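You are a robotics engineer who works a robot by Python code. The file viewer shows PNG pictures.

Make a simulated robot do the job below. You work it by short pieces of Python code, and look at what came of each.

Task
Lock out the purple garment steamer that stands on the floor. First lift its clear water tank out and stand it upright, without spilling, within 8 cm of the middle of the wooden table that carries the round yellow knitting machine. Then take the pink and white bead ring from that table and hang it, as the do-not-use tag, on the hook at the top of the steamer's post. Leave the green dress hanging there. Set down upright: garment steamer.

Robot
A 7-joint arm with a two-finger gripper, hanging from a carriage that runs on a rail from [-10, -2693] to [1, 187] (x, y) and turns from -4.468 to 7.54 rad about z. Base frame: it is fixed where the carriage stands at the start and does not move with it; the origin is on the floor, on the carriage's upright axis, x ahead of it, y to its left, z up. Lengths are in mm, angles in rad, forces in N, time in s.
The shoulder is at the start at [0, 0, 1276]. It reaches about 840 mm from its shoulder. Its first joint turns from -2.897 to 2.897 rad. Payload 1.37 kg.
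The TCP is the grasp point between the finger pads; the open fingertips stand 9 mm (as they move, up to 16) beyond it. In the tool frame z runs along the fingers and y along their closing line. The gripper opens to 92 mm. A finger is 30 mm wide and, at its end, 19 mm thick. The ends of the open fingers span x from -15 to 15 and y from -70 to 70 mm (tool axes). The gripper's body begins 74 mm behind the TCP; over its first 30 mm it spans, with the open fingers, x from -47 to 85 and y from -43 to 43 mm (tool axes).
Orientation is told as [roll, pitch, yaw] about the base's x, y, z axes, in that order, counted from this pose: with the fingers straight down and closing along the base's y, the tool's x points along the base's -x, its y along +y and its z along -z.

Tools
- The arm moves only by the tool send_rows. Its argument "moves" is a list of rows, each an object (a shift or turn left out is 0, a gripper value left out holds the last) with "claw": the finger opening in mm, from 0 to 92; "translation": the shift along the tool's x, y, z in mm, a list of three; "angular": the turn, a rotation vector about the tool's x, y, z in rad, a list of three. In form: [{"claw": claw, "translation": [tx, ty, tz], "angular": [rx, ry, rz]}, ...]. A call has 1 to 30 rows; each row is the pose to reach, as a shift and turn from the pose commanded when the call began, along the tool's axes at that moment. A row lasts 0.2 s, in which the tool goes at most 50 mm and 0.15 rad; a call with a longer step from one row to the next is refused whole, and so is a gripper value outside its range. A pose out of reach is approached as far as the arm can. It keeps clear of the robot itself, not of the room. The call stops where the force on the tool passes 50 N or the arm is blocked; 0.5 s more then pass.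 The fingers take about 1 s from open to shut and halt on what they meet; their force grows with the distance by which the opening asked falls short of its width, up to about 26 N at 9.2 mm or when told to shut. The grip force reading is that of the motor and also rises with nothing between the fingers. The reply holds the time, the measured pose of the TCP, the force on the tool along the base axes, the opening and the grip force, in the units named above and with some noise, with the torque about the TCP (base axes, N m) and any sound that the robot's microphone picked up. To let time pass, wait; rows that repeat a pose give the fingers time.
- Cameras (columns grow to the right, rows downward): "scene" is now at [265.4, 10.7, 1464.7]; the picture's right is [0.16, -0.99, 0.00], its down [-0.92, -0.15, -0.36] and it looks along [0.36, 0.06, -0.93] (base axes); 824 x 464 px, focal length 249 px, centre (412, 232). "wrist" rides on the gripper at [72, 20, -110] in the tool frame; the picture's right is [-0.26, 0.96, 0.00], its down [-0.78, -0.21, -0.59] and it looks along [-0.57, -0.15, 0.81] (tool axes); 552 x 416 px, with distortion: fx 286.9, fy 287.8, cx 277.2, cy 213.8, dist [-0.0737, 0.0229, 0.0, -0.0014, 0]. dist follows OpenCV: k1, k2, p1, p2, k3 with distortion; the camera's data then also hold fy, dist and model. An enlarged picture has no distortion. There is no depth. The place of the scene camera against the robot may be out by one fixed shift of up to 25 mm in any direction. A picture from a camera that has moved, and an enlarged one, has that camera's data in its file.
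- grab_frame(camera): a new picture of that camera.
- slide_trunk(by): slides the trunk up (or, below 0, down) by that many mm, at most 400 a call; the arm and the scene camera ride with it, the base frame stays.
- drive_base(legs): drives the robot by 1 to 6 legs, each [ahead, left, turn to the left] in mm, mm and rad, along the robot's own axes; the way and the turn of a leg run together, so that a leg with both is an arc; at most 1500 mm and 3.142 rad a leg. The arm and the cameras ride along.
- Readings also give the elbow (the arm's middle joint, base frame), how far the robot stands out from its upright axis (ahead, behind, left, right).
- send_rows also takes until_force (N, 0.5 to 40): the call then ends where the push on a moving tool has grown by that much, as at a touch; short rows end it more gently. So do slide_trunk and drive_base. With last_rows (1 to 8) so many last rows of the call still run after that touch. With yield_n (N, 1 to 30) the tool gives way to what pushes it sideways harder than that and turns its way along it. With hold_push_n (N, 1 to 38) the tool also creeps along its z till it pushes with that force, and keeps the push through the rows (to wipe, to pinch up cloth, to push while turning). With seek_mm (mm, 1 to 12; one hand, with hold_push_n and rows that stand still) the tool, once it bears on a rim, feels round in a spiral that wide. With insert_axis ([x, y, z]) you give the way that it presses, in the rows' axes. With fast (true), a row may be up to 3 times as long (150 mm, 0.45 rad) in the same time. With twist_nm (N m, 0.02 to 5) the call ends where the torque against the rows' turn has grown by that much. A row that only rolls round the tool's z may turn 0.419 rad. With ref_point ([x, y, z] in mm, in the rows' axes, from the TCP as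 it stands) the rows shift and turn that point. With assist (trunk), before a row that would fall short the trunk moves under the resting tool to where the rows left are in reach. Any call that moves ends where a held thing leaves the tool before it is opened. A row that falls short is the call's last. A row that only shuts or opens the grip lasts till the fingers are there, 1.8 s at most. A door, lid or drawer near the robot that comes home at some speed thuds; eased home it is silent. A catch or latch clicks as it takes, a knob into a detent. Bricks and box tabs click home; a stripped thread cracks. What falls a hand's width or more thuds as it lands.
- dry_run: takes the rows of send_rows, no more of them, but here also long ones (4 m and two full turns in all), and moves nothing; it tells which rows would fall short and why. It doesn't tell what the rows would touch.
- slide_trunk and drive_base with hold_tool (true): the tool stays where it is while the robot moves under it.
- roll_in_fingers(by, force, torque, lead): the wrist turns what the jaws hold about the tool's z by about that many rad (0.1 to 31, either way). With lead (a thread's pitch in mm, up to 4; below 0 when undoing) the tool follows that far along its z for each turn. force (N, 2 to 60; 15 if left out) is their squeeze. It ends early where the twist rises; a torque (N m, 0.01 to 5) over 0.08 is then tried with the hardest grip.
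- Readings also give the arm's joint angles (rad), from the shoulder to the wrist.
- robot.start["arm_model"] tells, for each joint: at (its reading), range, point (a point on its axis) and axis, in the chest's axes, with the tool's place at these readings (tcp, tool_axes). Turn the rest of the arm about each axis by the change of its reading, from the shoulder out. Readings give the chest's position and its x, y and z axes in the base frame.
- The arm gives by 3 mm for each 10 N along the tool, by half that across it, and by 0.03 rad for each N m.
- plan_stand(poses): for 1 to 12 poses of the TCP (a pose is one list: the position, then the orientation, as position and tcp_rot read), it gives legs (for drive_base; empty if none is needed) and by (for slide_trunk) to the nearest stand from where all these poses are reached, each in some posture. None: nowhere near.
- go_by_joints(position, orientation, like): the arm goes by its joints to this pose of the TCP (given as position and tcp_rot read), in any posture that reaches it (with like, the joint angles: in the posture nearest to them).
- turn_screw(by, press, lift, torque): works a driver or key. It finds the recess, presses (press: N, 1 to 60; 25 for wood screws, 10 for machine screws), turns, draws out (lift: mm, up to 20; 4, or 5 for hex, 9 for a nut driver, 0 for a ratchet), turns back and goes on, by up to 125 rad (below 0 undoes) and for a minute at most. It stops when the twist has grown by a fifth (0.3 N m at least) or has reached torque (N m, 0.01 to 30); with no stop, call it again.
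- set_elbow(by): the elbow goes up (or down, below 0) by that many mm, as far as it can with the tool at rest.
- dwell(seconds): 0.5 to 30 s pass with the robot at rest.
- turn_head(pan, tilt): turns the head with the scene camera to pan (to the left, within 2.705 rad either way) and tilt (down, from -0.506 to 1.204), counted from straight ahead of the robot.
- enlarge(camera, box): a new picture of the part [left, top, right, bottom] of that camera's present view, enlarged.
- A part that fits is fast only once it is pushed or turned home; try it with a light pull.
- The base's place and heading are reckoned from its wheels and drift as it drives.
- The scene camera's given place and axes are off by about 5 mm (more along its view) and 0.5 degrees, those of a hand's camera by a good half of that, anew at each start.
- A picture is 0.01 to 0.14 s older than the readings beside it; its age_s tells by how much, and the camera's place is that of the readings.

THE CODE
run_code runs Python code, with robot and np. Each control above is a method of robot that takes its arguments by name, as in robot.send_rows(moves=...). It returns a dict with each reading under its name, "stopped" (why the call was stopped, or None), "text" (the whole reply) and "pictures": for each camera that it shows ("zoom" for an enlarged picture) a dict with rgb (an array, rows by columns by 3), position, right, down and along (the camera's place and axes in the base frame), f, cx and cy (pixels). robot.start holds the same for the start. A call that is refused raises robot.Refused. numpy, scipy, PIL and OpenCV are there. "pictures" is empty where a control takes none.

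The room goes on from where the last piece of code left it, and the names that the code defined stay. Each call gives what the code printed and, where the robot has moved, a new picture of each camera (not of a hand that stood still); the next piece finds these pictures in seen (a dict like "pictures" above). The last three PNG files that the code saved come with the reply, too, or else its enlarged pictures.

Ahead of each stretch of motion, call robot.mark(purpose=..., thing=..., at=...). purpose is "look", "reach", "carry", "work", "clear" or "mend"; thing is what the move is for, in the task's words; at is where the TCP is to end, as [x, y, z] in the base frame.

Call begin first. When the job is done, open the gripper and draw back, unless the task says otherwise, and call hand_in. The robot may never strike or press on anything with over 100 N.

Request:
begin()

```text
The code runs in /workdir/runs/start0.
time_s: 0.0
position: [322.3, -258.7, 999.9]
tcp_rot: [0.0, -0.002, 0.001]
contact_force: [0.9, 0.4, 0.3]
wrist_torque: [-0.05, -0.04, 0.0]
opening: 91.6
gripper_force: 0.0
joint angles: [0.531, -0.192, 1.59, 0.613, 0.0, -2.011, -0.531]
elbow: [111.6, -67.0, 1131.5]
trunk travel left (down, up): [-475.0, 185.0]
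robot x, y, heading: [-0.4, 1.2, 0.001]
stands out: [403.0, 99.0, 120.0, 330.0]
chest position: [-0.2, 0.0, 1276.3]
chest axes: [[1.0, 0.0, 0.0], [0.0, 1.0, 0.0], [0.0, 0.0, 1.0]]
head pan, tilt: [0.162, 1.201]
at 0 s; pictures: scene, wrist
```

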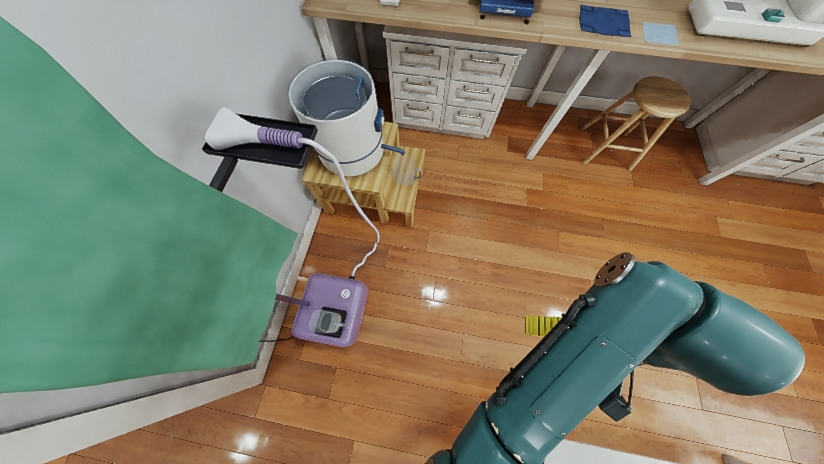

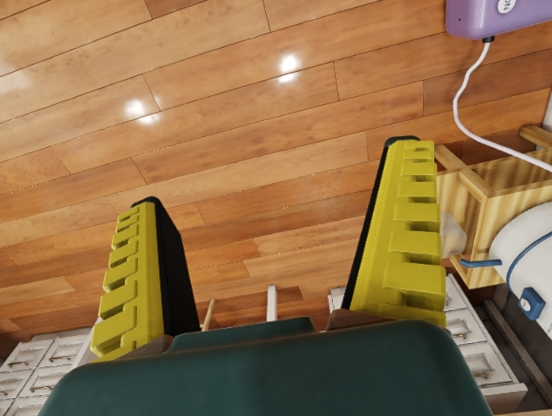

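```python
import json
for k,v in robot.start.items():
    if k!='pictures': print(k, v)
for c,p in robot.start['pictures'].items():
    print(c,{k:v for k,v in p.items() if k!='rgb'})
r=robot.enlarge(camera='scene', box=[260,250,400,370])
print({k:v for k,v in r['pictures']['zoom'].items() if k!='rgb'})
print([m for m in dir(robot) if not m.startswith('_')])
```

```text
stopped None
text time_s: 0.0
position: [322.3, -258.7, 999.9]
tcp_rot: [0.0, -0.002, 0.001]
contact_force: [0.9, 0.4, 0.3]
wrist_torque: [-0.05, -0.04, 0.0]
opening: 91.6
gripper_force: 0.0
joint angles: [0.531, -0.192, 1.59, 0.613, 0.0, -2.011, -0.531]
elbow: [111.6, -67.0, 1131.5]
trunk travel left (down, up): [-475.0, 185.0]
robot x, y, heading: [-0.4, 1.2, 0.001]
stands out: [403.0, 99.0, 120.0, 330.0]
chest position: [-0.2, 0.0, 1276.3]
chest axes: [[1.0, 0.0, 0.0], [0.0, 1.0, 0.0], [0.0, 0.0, 1.0]]
head pan, tilt: [0.162, 1.201]
time_s 0.0
position [322.3, -258.7, 999.9]
tcp_rot [0.0, -0.002, 0.001]
contact_force [0.9, 0.4, 0.3]
wrist_torque [-0.05, -0.04, 0.0]
opening 91.6
gripper_force 0.0
joint angles [0.531, -0.192, 1.59, 0.613, 0.0, -2.011, -0.531]
elbow [111.6, -67.0, 1131.5]
trunk travel left (down, up) [-475.0, 185.0]
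robot x, y, heading [-0.4, 1.2, 0.001]
stands out [403.0, 99.0, 120.0, 330.0]
chest position [-0.2, 0.0, 1276.3]
chest axes [[1.0, 0.0, 0.0], [0.0, 1.0, 0.0], [0.0, 0.0, 1.0]]
head pan, tilt [0.162, 1.201]
arm_model {'at': [0.53006, -0.19129, 1.58947, 0.61174, 0.0, -2.0101, -0.52988], 'range': [[-2.86234, 2.86234], [-1.15192, 2.16421], [-0.45379, 1.65806], [0.03491, 2.56563], [-2.86234, 2.86234], [-2.00713, 2.00713], [-3.00197, 3.00197]], 'point': [[0.0, 0.0, 98.3], [0.0, 0.0, 0.0], [-25.6, 15.0, -153.0], [112.1, -65.7, -145.2], [197.8, -115.9, -137.3], [321.9, -258.6, -53.1], [321.9, -258.6, -123.1]], 'axis': [[0.0, 0.0, -1.0], [-0.5055, -0.8628, 0.0], [-0.5055, -0.8628, 0.0], [-0.5055, -0.8628, 0.0], [0.7809, -0.4575, 0.4253], [-0.5056, -0.8628, 0.0001], [0.0, -0.0001, -1.0]], 'slides': [False, False, False, False, False, False, False], 'tcp': [321.9, -258.6, -276.1], 'tool_axes': [[-1.0, 0.0001, 0.0], [0.0001, 1.0, -0.0001], [0.0, -0.0001, -1.0]]}
scene {'position': array([ 265.4,   10.7, 1464.7]), 'right': array([ 0.1619, -0.9868,  0.    ]), 'down': array([-0.9197, -0.1509, -0.3624]), 'along': array([ 0.3576,  0.0587, -0.932 ]), 'f': 248.8, 'cx': 412.0, 'cy': 232.0, 'age_s': 0.051}
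wrist {'position': array([ 251.1, -238.5, 1109.4]), 'right': array([0.2624, 0.9649, 0.001 ]), 'down': array([ 0.7801, -0.2127,  0.5885]), 'along': array([ 0.5681, -0.1537, -0.8085]), 'f': 286.9, 'cx': 277.2, 'cy': 213.8, 'fy': 287.8, 'dist': array([-0.0737,  0.0229,  0.    , -0.0014,  0.    ]), 'model': 'radial', 'age_s': 0.035}
{'position': array([ 265.4,   10.7, 1464.7]), 'right': array([ 0.1619, -0.9868,  0.    ]), 'down': array([-0.9197, -0.1509, -0.3624]), 'along': array([ 0.3576,  0.0587, -0.932 ]), 'f': 962.0, 'cx': 729.1, 'cy': -69.6, 'age_s': 0.051}
['Refused', 'start']
at 0 s; pictures: 002_zoom.png
```

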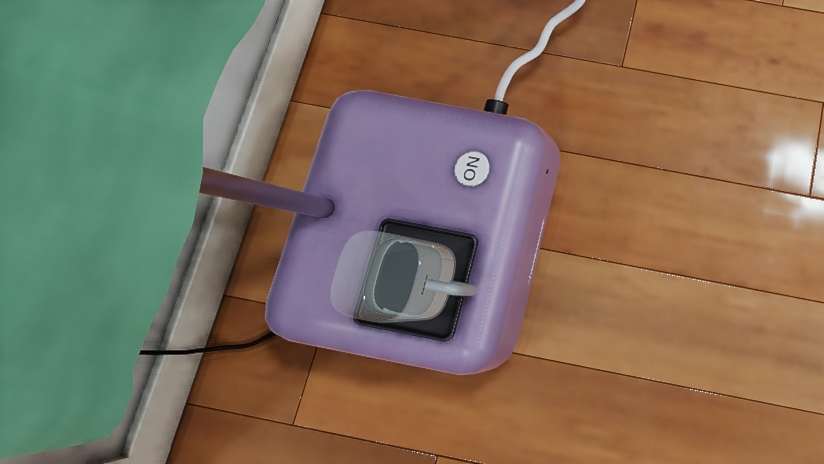

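```python
from PIL import Image
import cv2
from scipy.spatial.transform import Rotation as Rot
np.set_printoptions(precision=3, suppress=True)
def ray(p,u,v):
    if 'dist' in p and p.get('dist') is not None:
        K=np.array([[p['f'],0,p['cx']],[0,p.get('fy',p['f']),p['cy']],[0,0,1]])
        x,y=cv2.undistortPoints(np.array([[[u,v]]],float),K,np.array(p['dist'],float))[0,0]
    else:
        x=(u-p['cx'])/p['f']; y=(v-p['cy'])/p['f']
    d=np.array(p['right'])*x+np.array(p['down'])*y+np.array(p['along'])
    return np.array(p['position'],float), d/np.linalg.norm(d)
def onz(p,u,v,z):
    o,d=ray(p,u,v); return o+d*(z-o[2])/d[2]
def proj(p,X):
    X=np.array(X,float)-p['position']
    x,y,z=X@p['right'],X@p['down'],X@p['along']
    x/=z;y/=z
    if 'dist' in p and p.get('dist') is not None:
        k1,k2,p1,p2,k3=p['dist']; r2=x*x+y*y; s=1+k1*r2+k2*r2*r2+k3*r2**3
        x,y=x*s+2*p1*x*y+p2*(r2+2*x*x), y*s+p1*(r2+2*y*y)+2*p2*x*y
    return np.array([p['f']*x+p['cx'], p.get('fy',p['f'])*y+p['cy']])
def tri(*obs):
    A=np.zeros((3,3));b=np.zeros(3);L=[]
    for p,u,v in obs:
        o,d=ray(p,u,v);M=np.eye(3)-np.outer(d,d);A+=M;b+=M@o;L.append((o,M))
    X=np.linalg.solve(A,b)
    return X,[round(float(np.linalg.norm(M@(X-o))),1) for o,M in L]
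P={}
P['s0']=robot.start['pictures']['scene'];P['w0']=robot.start['pictures']['wrist'];P['z0']=r['pictures']['zoom']
def save(p,name,scale=1):
    im=Image.fromarray(np.array(p['rgb'],np.uint8))
    if scale!=1: im=im.resize((int(im.width*scale),int(im.height*scale)),Image.LANCZOS)
    im.save(name+'.png')
P['z0b']=robot.enlarge(camera='scene', box=[295,295,365,345])['pictures']['zoom']
save(P['z0b'],'z0b')
print(onz(P['z0'],490,372,80),onz(P['z0'],330,208,120),onz(P['z0'],380,280,300))
robot.mark(purpose='look',thing='garment steamer post and hook',at=[322,-259,1000])
r=robot.turn_head(pan=1.1,tilt=0.35)
print(r['text'])
P['s1']=r['pictures']['scene']
```

```text
[133.251 306.579  80.   ] [297.883 561.441 120.   ] [226.661 407.03  300.   ]
time_s: 1.6
position: [322.3, -258.7, 999.9]
tcp_rot: [0.0, -0.002, 0.001]
contact_force: [0.4, -0.1, -0.9]
wrist_torque: [0.01, 0.0, -0.04]
opening: 91.6
gripper_force: 0.0
joint angles: [0.531, -0.192, 1.59, 0.613, 0.0, -2.011, -0.531]
elbow: [111.6, -67.0, 1131.5]
trunk travel left (down, up): [-475.0, 185.0]
robot x, y, heading: [-0.4, 1.2, 0.001]
stands out: [403.0, 99.0, 134.0, 330.0]
chest position: [-0.2, 0.0, 1276.3]
chest axes: [[1.0, 0.0, 0.0], [0.0, 1.0, 0.0], [0.0, 0.0, 1.0]]
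head pan, tilt: [1.098, 0.351]
Traceback (most recent call last):
  File "code2", line 42, in <module>
    P['s1']=r['pictures']['scene']
            ~~~~~~~~~~~~~^^^^^^^^^
KeyError: 'scene'
at 2 s; pictures: scene, wrist, z0b.png
```

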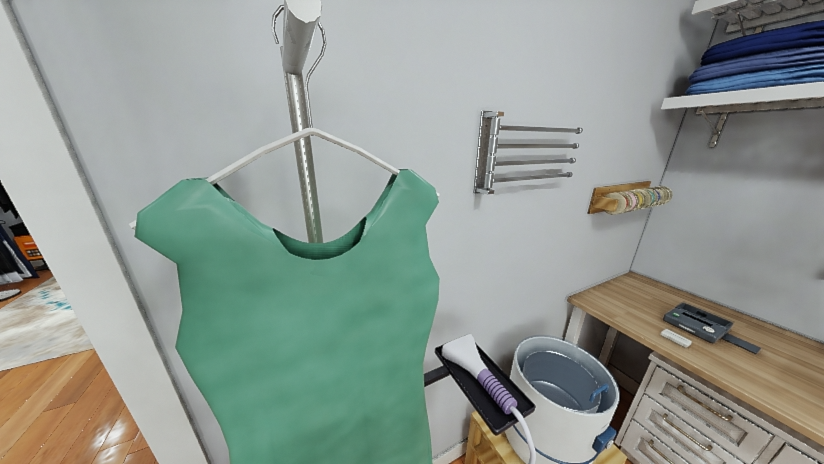

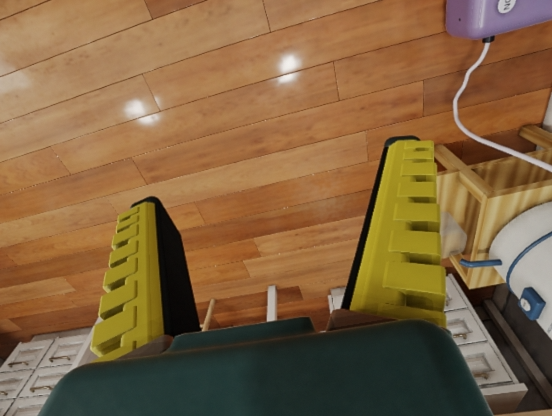

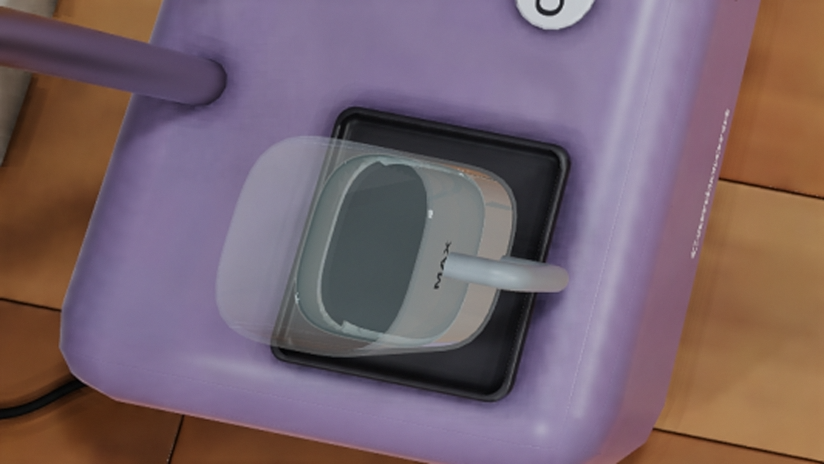

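```python
P['s1']=seen['scene']
print({k:v for k,v in P['s1'].items() if k!='rgb'})
r=robot.turn_head(pan=1.4,tilt=-0.05)
P['s2']=robot.grab_frame(camera='scene')['pictures']['scene']
print({k:v for k,v in P['s2'].items() if k!='rgb'})
```

```text
{'position': array([ 254.6,  106.7, 1548.9]), 'right': array([ 0.89 , -0.455,  0.   ]), 'down': array([-0.157, -0.306, -0.939]), 'along': array([ 0.427,  0.836, -0.344]), 'f': 248.8, 'cx': 412.0, 'cy': 232.0, 'age_s': 0.037}
{'position': array([ 219.9,  115.4, 1597.2]), 'right': array([ 0.986, -0.17 ,  0.   ]), 'down': array([ 0.009,  0.051, -0.999]), 'along': array([0.17 , 0.984, 0.052]), 'f': 248.8, 'cx': 412.0, 'cy': 232.0, 'age_s': 0.04}
at 3 s; pictures: scene, wrist
```

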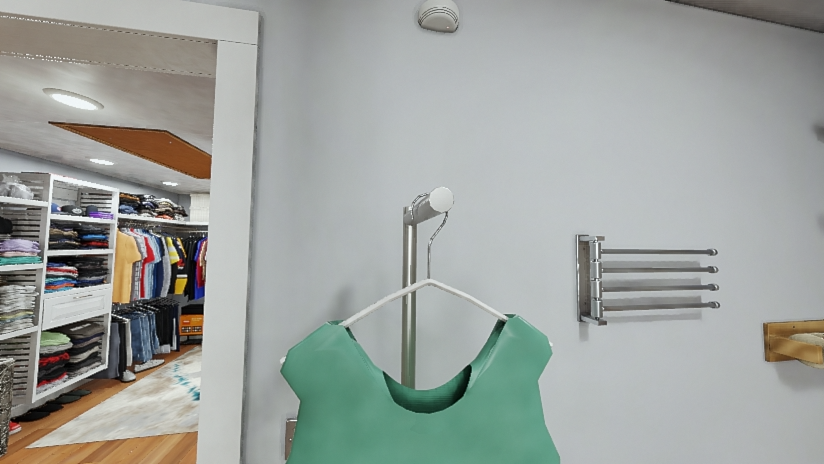

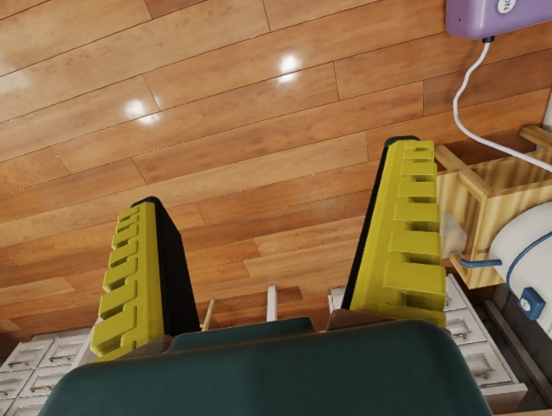

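```python
P['z2']=robot.enlarge(camera='scene', box=[370,170,490,300])['pictures']['zoom']
save(P['z2'],'z2')
robot.mark(purpose='look',thing='wooden table with the knitting machine',at=[322,-259,1000])
r=robot.turn_head(pan=-1.4,tilt=0.5)
P['s3']=robot.grab_frame(camera='scene')['pictures']['scene']
print({k:v for k,v in P['s3'].items() if k!='rgb'})
```

```text
{'position': array([ 219.8, -114.4, 1531.4]), 'right': array([-0.985, -0.171,  0.   ]), 'down': array([-0.082,  0.471, -0.878]), 'along': array([ 0.15 , -0.865, -0.478]), 'f': 248.8, 'cx': 412.0, 'cy': 232.0, 'age_s': 0.043}
at 6 s; pictures: scene, wrist, z2.png
```

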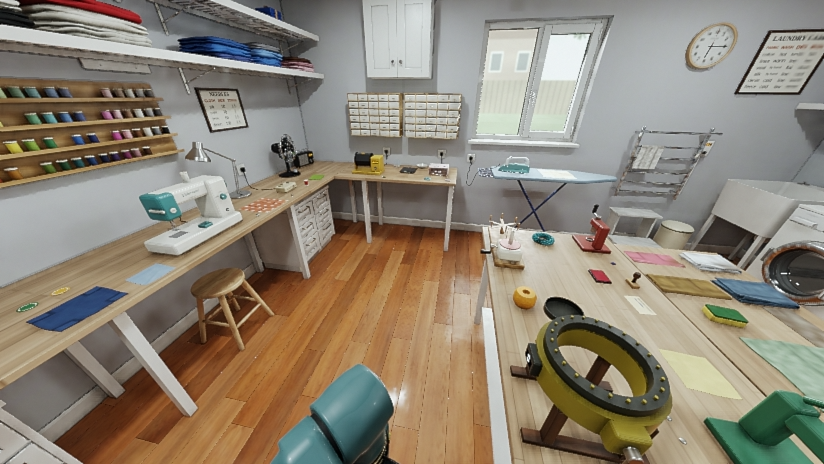

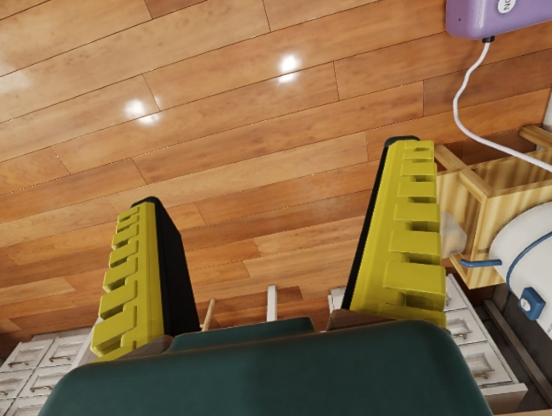

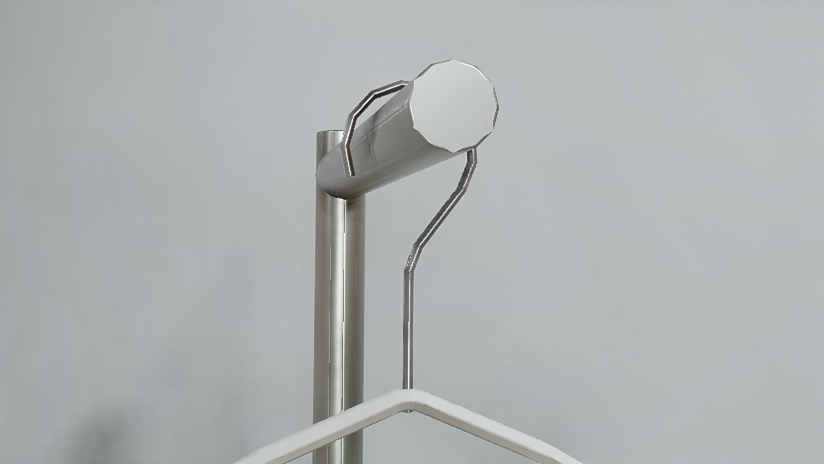

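```python
r=robot.turn_head(pan=-2.15,tilt=0.7)
P['s4']=robot.grab_frame(camera='scene')['pictures']['scene']
print({k:v for k,v in P['s4'].items() if k!='rgb'})
save(P['s4'],'s4',2)
```

```text
{'position': array([ 141.5,  -89.2, 1508.7]), 'right': array([-0.836,  0.549,  0.   ]), 'down': array([ 0.354,  0.54 , -0.764]), 'along': array([-0.419, -0.639, -0.645]), 'f': 248.8, 'cx': 412.0, 'cy': 232.0, 'age_s': 0.042}
at 7 s; pictures: scene, wrist, s4.png
```

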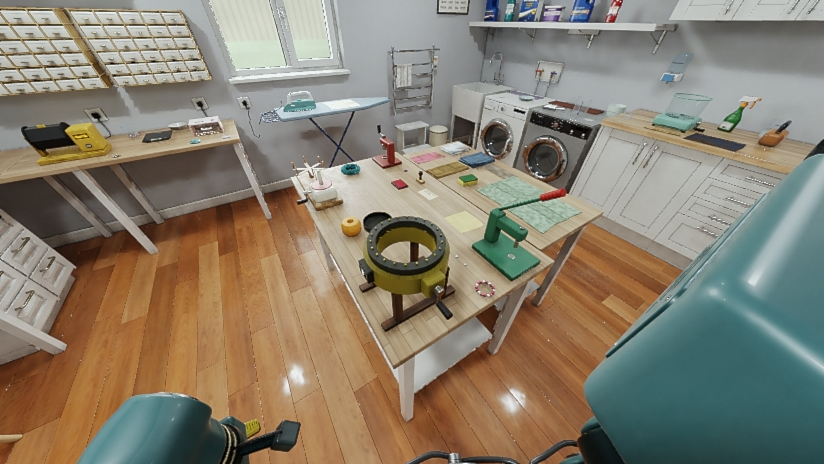

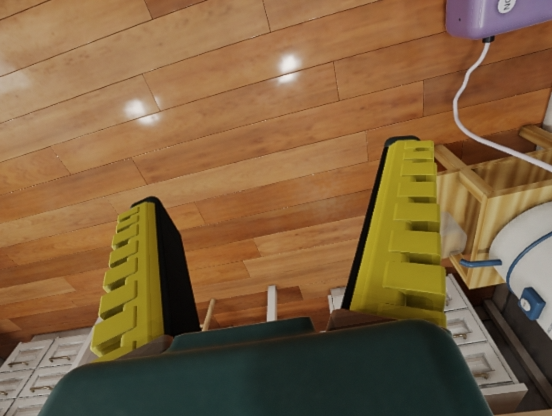

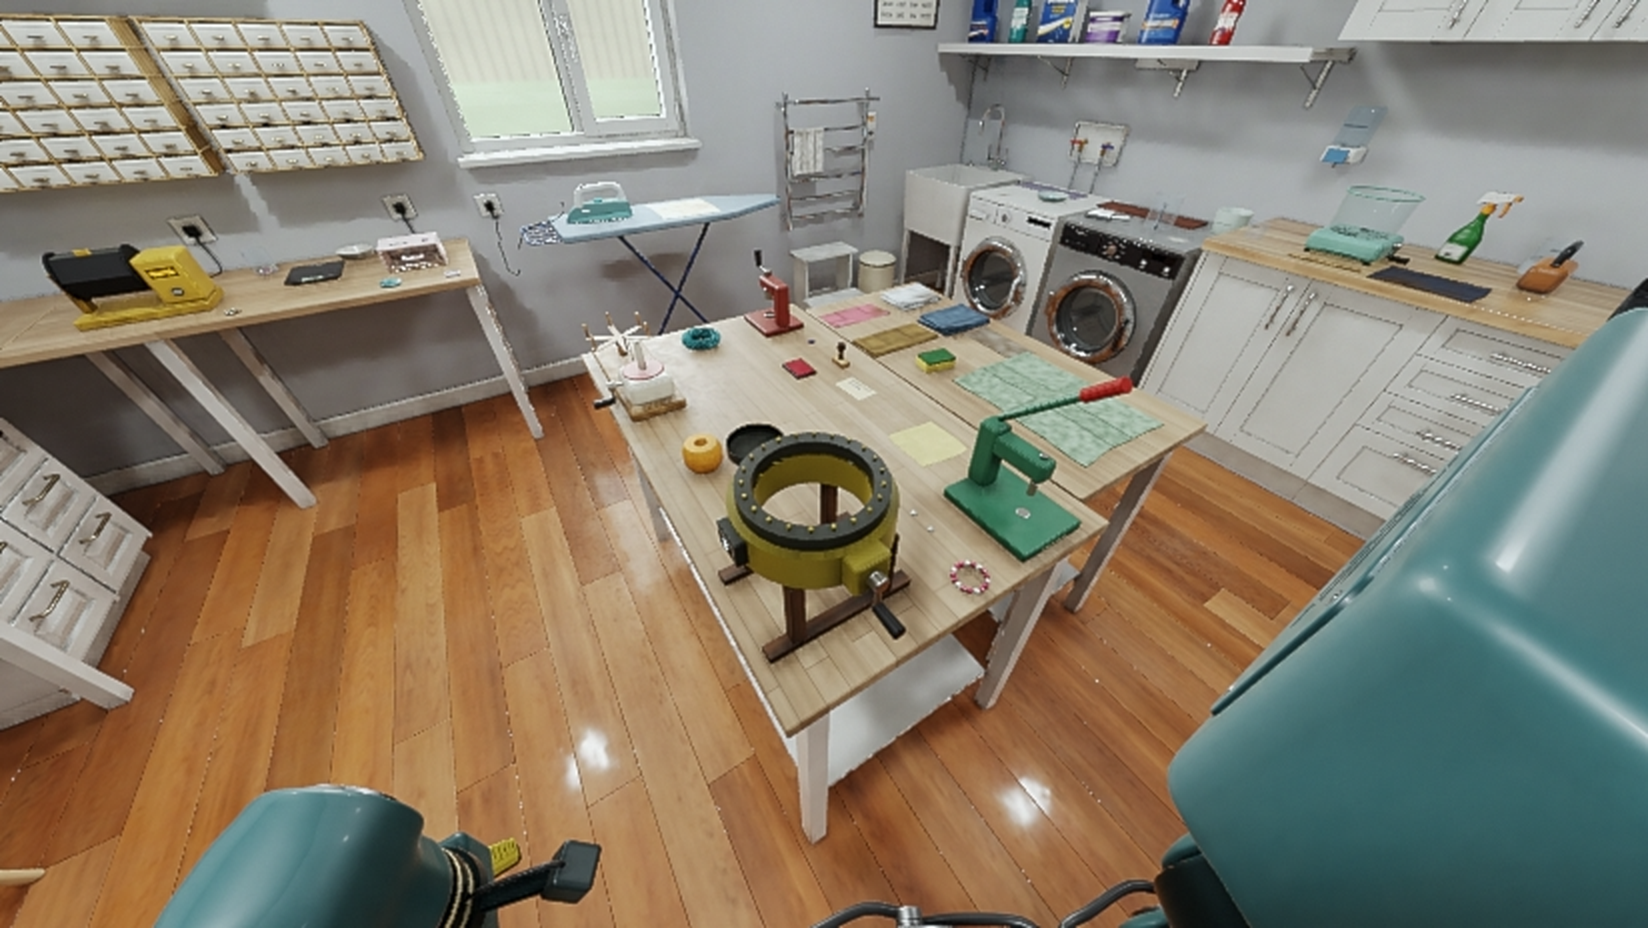

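```python
P['z4a']=robot.enlarge(camera='scene', box=[280,120,480,240])['pictures']['zoom']
P['z4b']=robot.enlarge(camera='scene', box=[340,230,620,430])['pictures']['zoom']
P['z4c']=robot.enlarge(camera='scene', box=[450,260,530,315])['pictures']['zoom']
for k in ['z4a','z4b','z4c']: save(P[k],k)
```

```text
at 7 s; pictures: z4a.png, z4b.png, z4c.png
```

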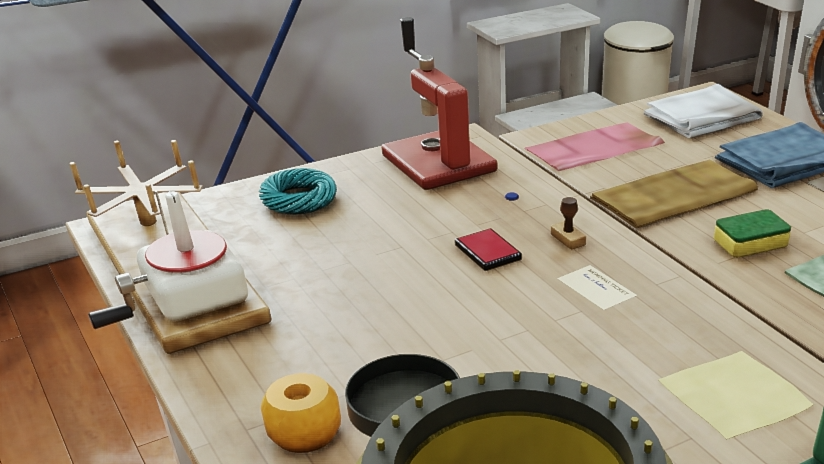

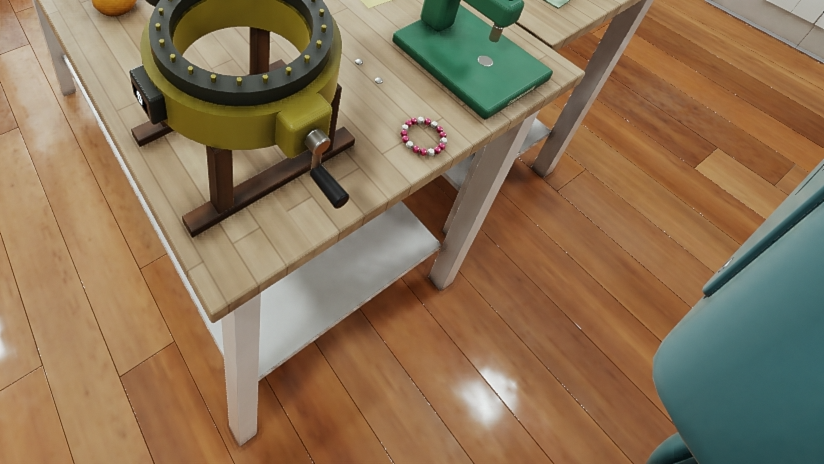

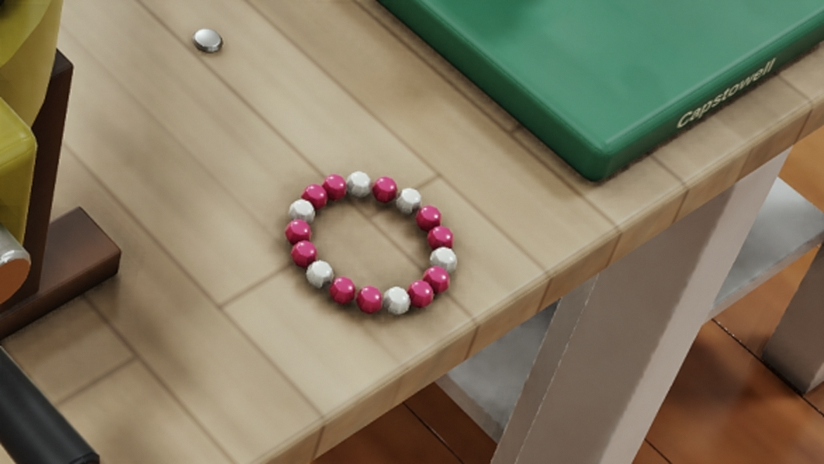

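```python
print('leg',onz(P['z4b'],241,446,0),onz(P['z4b'],257,434,0),onz(P['z4b'],228,427,0), onz(P['z4b'],441,291,0),onz(P['z4b'],66,96,0))
for z in (740,760,800,850,900):
    c=[onz(P['z4b'],212,316,z),onz(P['z4b'],585,72,z),onz(P['z4a'],476,123,z),onz(P['z4a'],66,223,z)]
    print(z,[np.round(x[:2]) for x in c],np.mean(c,0),onz(P['z4c'],370,243,z+5))
print(tri((P['s3'],525,292),(P['s4'],351,222)))
print(tri((P['s3'],483,228),(P['z4a'],66,223)))
print('hook',tri((P['s1'],303,3),(P['s2'],441,199)))
print('hanger',tri((P['s1'],311,130),(P['s2'],430,281)))
print('posttop',tri((P['s1'],294,70),(P['s2'],410,222)))
```

```text
leg [ -17.02  -381.844    0.   ] [ -57.052 -380.712    0.   ] [ -11.345 -425.684    0.   ] [-615.407 -373.846    0.   ] [  -36.553 -1530.37     -0.   ]
740 [array([  20., -371.]), array([-755., -362.]), array([ -786., -1720.]), array([   -0., -1735.])] [ -380.192 -1046.884   740.   ] [-402.169 -419.315  745.   ]
760 [array([  23., -364.]), array([-732., -355.]), array([ -761., -1677.]), array([    3., -1692.])] [ -366.619 -1021.967   760.   ] [-387.932 -410.67   765.   ]
800 [array([  30., -349.]), array([-685., -341.]), array([ -713., -1592.]), array([   11., -1606.])] [-339.472 -972.133  800.   ] [-359.456 -393.38   805.   ]
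850 [array([  38., -331.]), array([-627., -323.]), array([ -653., -1486.]), array([   20., -1499.])] [-305.539 -909.841  850.   ] [-323.862 -371.767  855.   ]
900 [array([  45., -312.]), array([-569., -306.]), array([ -593., -1380.]), array([   29., -1392.])] [-271.605 -847.548  900.   ] [-288.267 -350.154  905.   ]
(array([-115.685, -988.906,  808.534]), [3.9, 3.9])
(array([   27.305, -1456.849,   862.817]), [7.4, 7.4])
hook (array([ 286.277,  338.734, 1640.361]), [0.4, 0.4])
hanger (array([ 285.21 ,  378.591, 1558.5  ]), [0.3, 0.3])
posttop (array([ 288.183,  520.361, 1636.176]), [2.2, 2.2])
at 7 s; pictures: none, as the robot has not moved
```

```python
AM=robot.start['arm_model']
q0=np.array(AM['at']);PT=np.array(AM['point']);AX=np.array(AM['axis']);AX/=np.linalg.norm(AX,axis=1)[:,None]
TCP0=np.array(AM['tcp']);TA0=np.array(AM['tool_axes']).T
RNG=np.array(AM['range'])
def fk(q,chest=(0,0,0),head=0.0):
    R=np.eye(3);t=np.zeros(3);pts=[]
    for i in range(7):
        pts.append(R@PT[i]+t)
        Ri=Rot.from_rotvec(AX[i]*(q[i]-q0[i])).as_matrix()
        t=R@(PT[i]-Ri@PT[i])+t;R=R@Ri
    Rz=Rot.from_euler('z',head).as_matrix();c=np.array(chest,float)
    return Rz@(R@TCP0+t)+c,Rz@R@TA0,np.array([Rz@p+c for p in pts])
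R0=np.diag([-1.,1,-1])
def rpy2R(e): return Rot.from_euler('xyz',e).as_matrix()@R0
def R2rpy(R): return Rot.from_matrix(R@R0.T).as_euler('xyz')
print(fk(np.zeros(7)))
def onplane(p,u,v,ax,val):
    o,d=ray(p,u,v); return o+d*(val-o[ax])/d[ax]
print('dress hem',onplane(P['s0'],300,232,1,380),onplane(P['s0'],258,365,1,380),onplane(P['s0'],0,392,1,380),onplane(P['s0'],160,158,1,380))
print('post foot',onplane(P['z0'],330,208,1,520),onplane(P['z0'],330,208,1,530))
for z in (120,150,180,200): print(z,[onz(P['z0b'],u,v,z)[:2] for u,v in [(343,105),(573,148),(510,402),(270,358)]])
print('tray',onplane(P['s0'],205,150,1,500),tri((P['s0'],316,127),(P['s1'],534,407)))
```

```text
(array([   0.055,  -60.385, -826.007]), array([[-1., -0.,  0.],
       [-0.,  1., -0.],
       [-0., -0., -1.]]), array([[   0.   ,    0.   ,   98.3  ],
       [   0.   ,    0.   ,    0.   ],
       [  -0.04 ,    0.001, -155.85 ],
       [  35.057,   -0.016, -311.744],
       [  -0.018,   -0.011, -405.   ],
       [   0.007,  -60.401, -603.007],
       [   0.02 ,  -60.397, -673.007]]))
dress hem [474.473 380.    780.32 ] [118.484 380.    758.677] [ 149.236  380.    1195.074] [ 421.802  380.    1188.761]
post foot [295.439 520.    221.182] [296.028 530.    196.766]
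120 [array([297.328, 486.894]), array([295.837, 353.958]), array([164.072, 354.142]), array([164.292, 487.643])]
150 [array([296.615, 476.27 ]), array([295.158, 346.3  ]), array([166.332, 346.48 ]), array([166.548, 477.003])]
180 [array([295.903, 465.646]), array([294.479, 338.642]), array([168.593, 338.818]), array([168.804, 466.362])]
200 [array([295.428, 458.564]), array([294.026, 333.537]), array([170.1 , 333.71]), array([170.308, 459.269])]
tray [ 542.318  500.    1036.934] (array([706.933, 340.975, 954.265]), [5.2, 5.2])
at 7 s; pictures: none, as the robot has not moved
```

```python
robot.mark(purpose='reach',thing='clear water tank',at=[322,-259,600])
r=robot.turn_head(pan=1.5,tilt=1.1)
P['s5']=robot.grab_frame(camera='scene')['pictures']['scene']
uv=proj(P['s5'],[230,390,280]);print(uv)
P['z5']=robot.enlarge(camera='scene', box=[int(uv[0]-50),int(uv[1]-35),int(uv[0]+50),int(uv[1]+35)])['pictures']['zoom']
r=robot.slide_trunk(by=-400)
print(r['text'])
P['s6']=robot.grab_frame(camera='scene')['pictures']['scene']
uv=proj(P['s6'],[230,390,280]);print(uv)
P['z6']=robot.enlarge(camera='scene', box=[int(uv[0]-70),int(uv[1]-50),int(uv[0]+70),int(uv[1]+50)])['pictures']['zoom']
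save(P['z5'],'z5');save(P['z6'],'z6')
```

```text
[412.282 285.453]
time_s: 17.0
position: [322.4, -259.1, 601.2]
tcp_rot: [0.0, -0.003, 0.001]
contact_force: [-0.6, 0.9, 1.0]
wrist_torque: [0.01, 0.02, -0.01]
opening: 91.6
gripper_force: 0.0
joint angles: [0.531, -0.188, 1.559, 0.646, 0.0, -2.016, -0.531]
elbow: [112.7, -65.2, 730.2]
trunk travel left (down, up): [-75.0, 585.0]
robot x, y, heading: [-0.4, 1.2, 0.001]
stands out: [403.0, 99.0, 94.0, 330.0]
chest position: [-0.1, 0.4, 880.2]
chest axes: [[1.0, 0.0, 0.0], [0.0, 1.0, 0.0], [0.0, 0.0, 1.0]]
head pan, tilt: [1.497, 1.101]
[412.408 255.214]
at 17 s; pictures: scene, wrist, z5.png, z6.png
```

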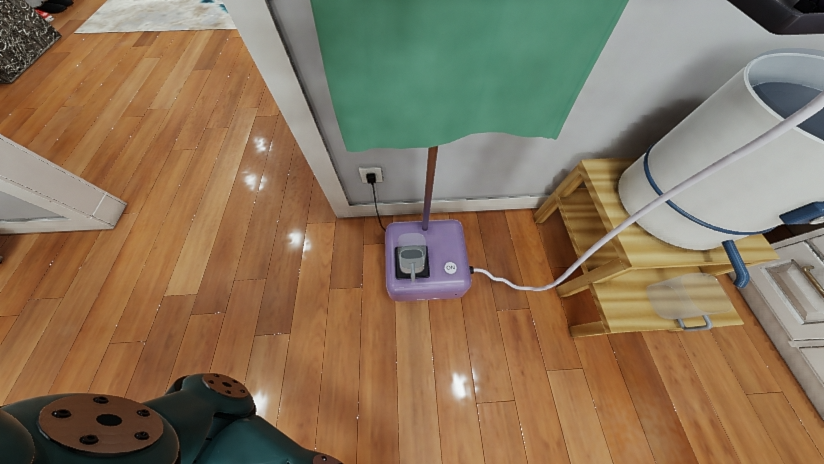

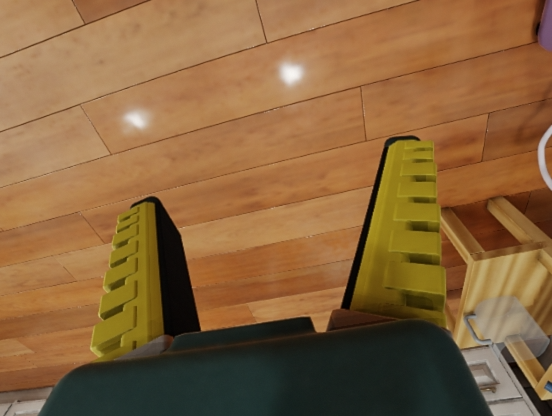

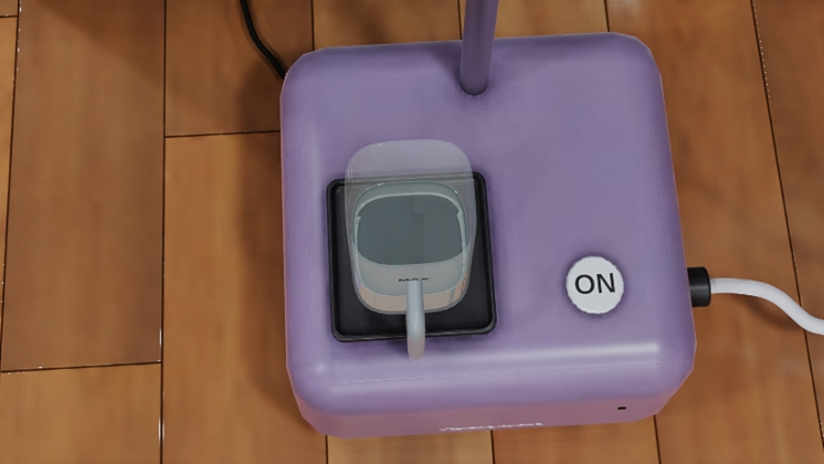

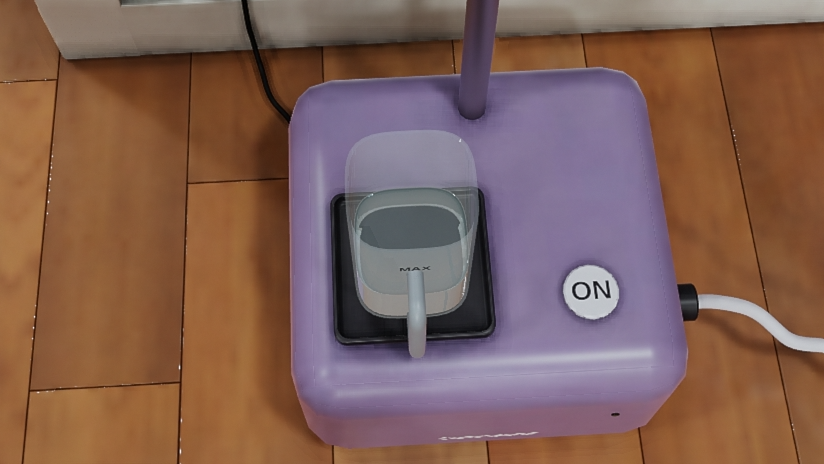

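```python
P['z6b']=robot.enlarge(camera='scene', box=[380,228,445,288])['pictures']['zoom']
P['z6c']=robot.enlarge(camera='scene', box=[630,265,750,340])['pictures']['zoom']
save(P['z6b'],'z6b',1.5);save(P['z6c'],'z6c')
for k in ['z0b','z5','z6','z6b']: print(k,{a:b for a,b in P[k].items() if a!='rgb'})
print('seat', [tri((P['z0b'],*a),(P['z5'],*b),(P['z6'],*c)) for a,b,c in [((343,105),(484,172),(482,187)),((573,148),(496,331),(495,335)),((510,402),(333,340),(336,343)),((270,358),(326,181),(331,195))]])
print('ON',tri((P['z0'],472,168),(P['z5'],595,284),(P['z6'],591,291)))
print('MAX',tri((P['z0b'],442,265),(P['z5'],413,280),(P['z6'],415,268)))
print('handle outer',tri((P['z0b'],570,279),(P['z5'],416,357),(P['z6'],417,358)))
print('rim far',tri((P['z0b'],225,245),(P['z5'],408,140),(P['z6'],410,130)))
print('post foot',tri((P['z0b'],226,82),(P['z5'],474,94),(P['z6'],472,119)))
```

```text
z0b {'position': array([ 265.4,   10.7, 1464.7]), 'right': array([ 0.162, -0.987,  0.   ]), 'down': array([-0.92 , -0.151, -0.362]), 'along': array([ 0.358,  0.059, -0.932]), 'f': 2308.8, 'cx': 1173.0, 'cy': -584.6, 'age_s': 0.051}
z5 {'position': array([ 205.6,   75.8, 1471.8]), 'right': array([ 0.997, -0.073,  0.   ]), 'down': array([-0.065, -0.889, -0.453]), 'along': array([ 0.033,  0.452, -0.891]), 'f': 1649.1, 'cx': 412.0, 'cy': -119.3, 'age_s': 0.038}
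z6 {'position': array([ 205.6,   75.8, 1075.7]), 'right': array([ 0.997, -0.073,  0.   ]), 'down': array([-0.065, -0.889, -0.453]), 'along': array([ 0.033,  0.452, -0.891]), 'f': 1154.4, 'cx': 412.0, 'cy': 125.3, 'age_s': 0.042}
z6b {'position': array([ 205.6,   75.8, 1075.7]), 'right': array([ 0.997, -0.073,  0.   ]), 'down': array([-0.065, -0.889, -0.453]), 'along': array([ 0.033,  0.452, -0.891]), 'f': 1924.0, 'cx': 408.1, 'cy': 30.9, 'age_s': 0.042}
seat [(array([293.321, 461.712, 189.949]), [2.4, 2.1, 1.0]), (array([292.611, 341.273, 166.427]), [2.3, 2.4, 0.7]), (array([165.081, 342.577, 168.333]), [2.7, 1.7, 1.9]), (array([167.144, 461.984, 193.327]), [2.7, 2.0, 1.2])]
ON (array([373.208, 369.562, 176.13 ]), [2.3, 2.6, 0.5])
MAX (array([228.339, 352.172, 308.186]), [2.5, 2.4, 0.5])
handle outer (array([228.469, 324.387, 174.783]), [2.3, 2.2, 1.1])
rim far (array([228.034, 433.   , 367.523]), [3.4, 1.3, 2.8])
post foot (array([293.33 , 533.6  , 173.864]), [4.0, 3.1, 1.9])
at 17 s; pictures: z6b.png, z6c.png
```

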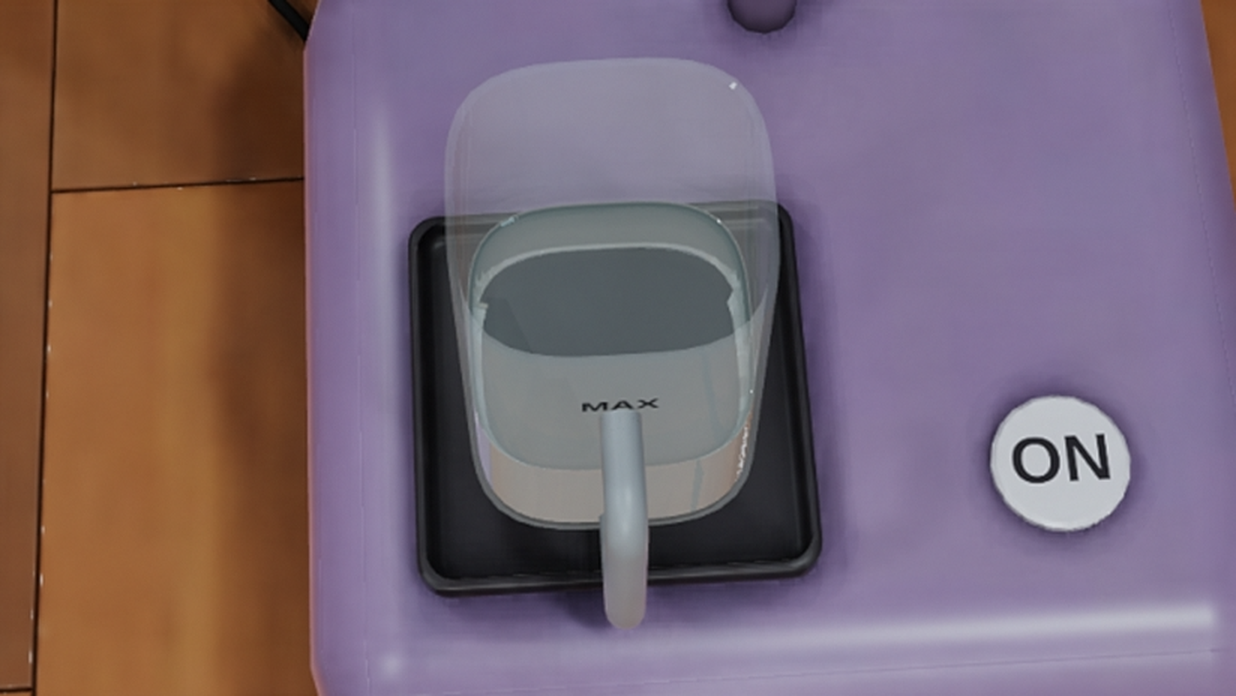

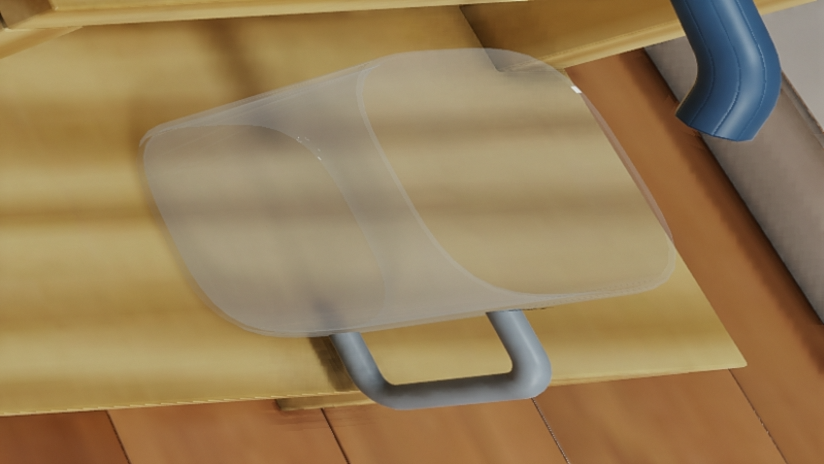

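```python
p=P['z6b'];k=1/1.5
print('bottom front',onz(p,620*k,527*k,178))
for yy in (352,356,360):
    rf=onplane(p,620*k,355*k,1,yy);print('rim front',rf,'rim far',onz(p,612*k,58*k,rf[2]),'L/R',onz(p,445*k,200*k,rf[2]),onz(p,778*k,190*k,rf[2]))
    wf=onplane(p,620*k,470*k,1,yy+2);print('  water',wf,onz(p,612*k,203*k,wf[2]),' handle top attach',onplane(p,621*k,410*k,1,yy))
for yy in (310,315,320,325): print(yy,onplane(p,625*k,520*k,1,yy),onplane(p,625*k,628*k,1,yy))

def state(r): return np.array(r['position'],float),rpy2R(r['tcp_rot'])
def toolR(heading,pitch,roll=0.0):
    # pitch: angle below horizontal; camera on the near/lower side
    z=np.array([np.cos(heading)*np.cos(pitch),np.sin(heading)*np.cos(pitch),-np.sin(pitch)])
    y=np.array([-np.sin(heading),np.cos(heading),0.]);x=np.cross(y,z)
    return np.c_[x,y,z]@Rot.from_euler('z',roll).as_matrix()
from scipy.interpolate import PchipInterpolator
from scipy.spatial.transform import Slerp
def path(p0,Ra,wps,v=40,w=0.12,ease=0.25,nmin=2):
    Ps=[np.array(p0,float)]+[np.array(a,float) for a,b in wps];Rs=[Ra]+[b for a,b in wps]
    s=[0]
    for i in range(1,len(Ps)):
        s.append(s[-1]+max(np.linalg.norm(Ps[i]-Ps[i-1])/v,Rot.from_matrix(Rs[i-1].T@Rs[i]).magnitude()/w,1e-3))
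    s=np.array(s);f=PchipInterpolator(s,np.array(Ps)) if len(Ps)>2 else (lambda t:Ps[0]+(Ps[1]-Ps[0])*t/s[-1])
    sl=Slerp(s,Rot.from_matrix(Rs))
    n=max(nmin,int(np.ceil(s[-1]/(1-ease))))
    t=np.linspace(0,1,1001);vel=np.clip(np.minimum(t,1-t)/max(ease,1e-6),0,1);c=np.cumsum(vel);c=(c-c[0])/(c[-1]-c[0])
    out=[]
    for i in range(1,n+1):
        u=min(np.interp(i/n,t,c)*s[-1],s[-1]);out.append((np.array(f(u)),sl(u).as_matrix()))
    return out
def rows(p0,Ra,poses,claw=None):
    out=[]
    for i,(pp,R) in enumerate(poses):
        d={'translation':[float(x) for x in Ra.T@(pp-p0)],'angular':[float(x) for x in Rot.from_matrix(Ra.T@R).as_rotvec()]}
        if claw is not None: d['claw']=float(claw[i] if hasattr(claw,'__len__') else claw)
        out.append(d)
    return out
cur=r
p0,Ra=state(cur)
Rg=toolR(np.pi/2,np.radians(55))
G=np.array([228,323,250.])
pre=G-Rg[:,2]*110
ps=path(p0,Ra,[((300,0,470),toolR(np.pi/4,np.radians(75))),(pre,Rg)])
print(len(ps),pre)
print(robot.dry_run(moves=rows(p0,Ra,ps+[(G,Rg)]))['text'])
```

```text
bottom front [228.782 357.59  178.   ]
rim front [227.951 352.    347.501] rim far [232.325 441.163 347.501] L/R [183.23  400.837 347.501] [275.047 397.139 347.501]
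  water [228.349 354.    245.658] [232.342 441.44  245.658]  handle top attach [228.34  352.    304.086]
rim front [228.275 356.    336.955] rim far [232.712 446.454 336.955] L/R [182.906 405.544 336.955] [276.053 401.792 336.955]
  water [228.676 358.    233.723] [232.727 446.697 233.723]  handle top attach [228.669 356.    292.911]
rim front [228.598 360.    326.409] rim far [233.099 451.746 326.409] L/R [182.582 410.251 326.409] [277.059 406.446 326.409]
  water [229.004 362.    221.789] [233.111 451.955 221.789]  handle top attach [228.999 360.    281.737]
310 [226.185 310.    335.406] [226.605 310.    230.364]
315 [226.624 315.    319.601] [227.053 315.    212.317]
320 [227.064 320.    303.797] [227.501 320.    194.27 ]
325 [227.503 325.    287.992] [227.95  325.    176.222]
20 [228.    259.907 340.107]
every row is in reach
at 17 s; pictures: scene, wrist
```

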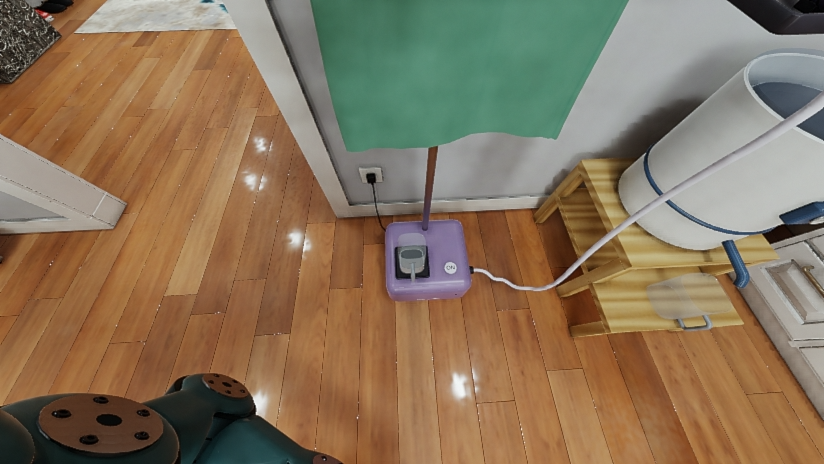

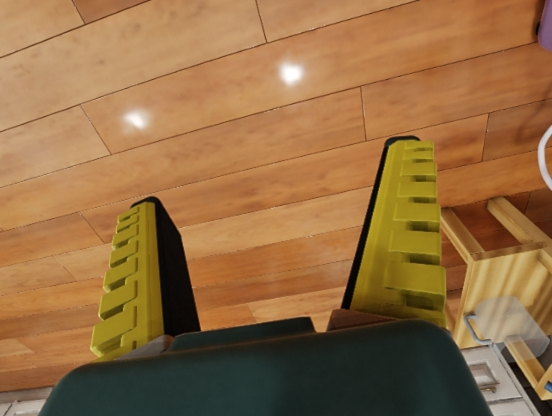

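```python
robot.mark(purpose='reach',thing='clear water tank (its handle)',at=[228,323,250])
ps=path(p0,Ra,[((325,-20,480),toolR(np.pi/4,np.radians(72))),((295,185,355),Rg)])
cur=robot.send_rows(moves=rows(p0,Ra,ps))
print(cur['text'])
P['w1']=robot.grab_frame(camera='wrist')['pictures']['wrist']
save(P['w1'],'w1',2)
print(proj(P['w1'],[228,315,300]),proj(P['w1'],[228,315,215]))
```

```text
time_s: 21.3
position: [294.1, 183.8, 353.4]
tcp_rot: [0.011, -0.611, 1.561]
contact_force: [-0.7, 0.2, -0.6]
wrist_torque: [0.02, -0.02, 0.0]
opening: 91.6
gripper_force: 0.1
joint angles: [-0.358, -0.639, 1.129, 1.004, 0.593, -1.307, -1.311]
elbow: [11.5, 4.3, 625.8]
joints allow a turn about the tool's z of: [4.363, -1.745]
trunk travel left (down, up): [-75.0, 585.0]
robot x, y, heading: [-0.4, 1.2, 0.001]
stands out: [365.0, 168.0, 204.0, 102.0]
chest position: [-1.6, -0.3, 874.1]
chest axes: [[1.0, 0.0, -0.0001], [0.0, 1.0, 0.0], [0.0001, 0.0, 1.0]]
head pan, tilt: [1.497, 1.101]
[369.294 182.187] [346.737 108.099]
at 21 s; pictures: scene, wrist, w1.png
```

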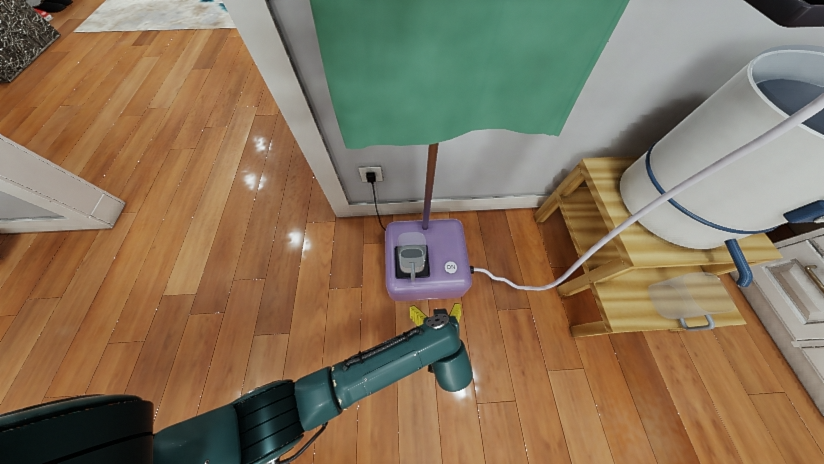

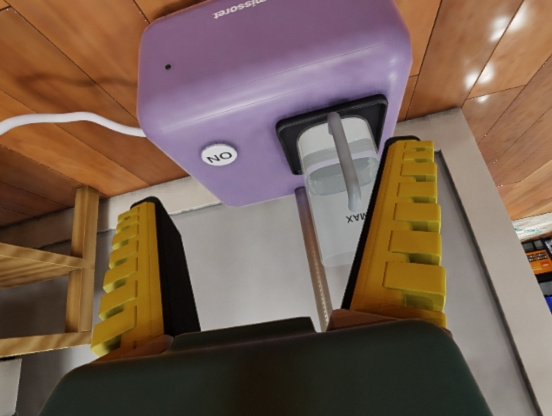

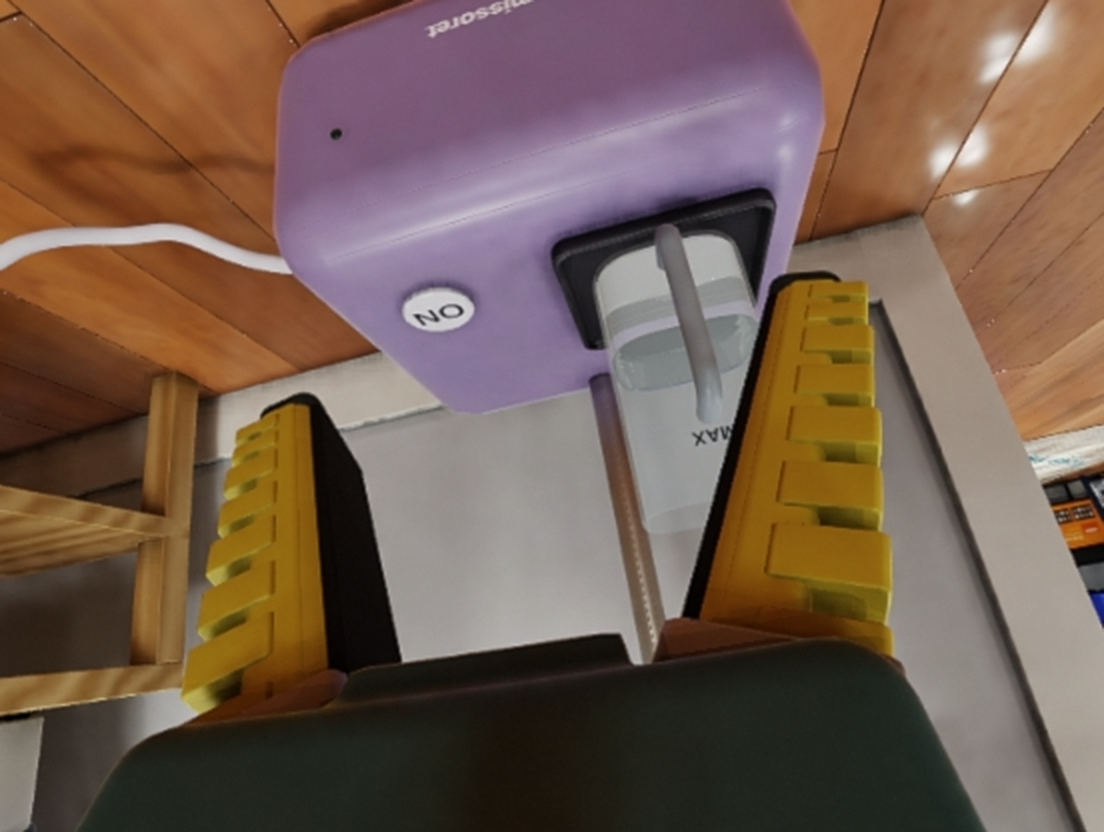

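```python
P['w1z']=robot.enlarge(camera='wrist', box=[265,85,405,245])['pictures']['zoom']
save(P['w1z'],'w1z',2)
P['s7z']=robot.enlarge(camera='scene', box=[380,225,490,335])['pictures']['zoom']
save(P['s7z'],'s7z',1.5)
print({a:b for a,b in P['w1z'].items() if a!='rgb'})
p1,R1=state(cur)
for sgn in (1,-1):
    for zz in (0,9):
        print(proj(P['s7z'],p1+R1@np.array([0,sgn*46,zz]))*1.5, proj(P['s7z'],p1+R1@np.array([-15,sgn*46,zz]))*1.5)
```

```text
{'position': array([274.9,  62.8, 401.3]), 'right': array([-0.963,  0.219,  0.157]), 'down': array([0.219, 0.299, 0.929]), 'along': array([ 0.157,  0.929, -0.336]), 'f': 730.9, 'cx': 123.9, 'cy': 336.5, 'age_s': 0.022}
[552.008 559.045] [550.469 526.605]
[550.034 549.649] [548.509 517.596]
[760.434 544.204] [759.543 511.888]
[755.821 535.045] [754.927 503.114]
at 21 s; pictures: w1z.png, s7z.png
```

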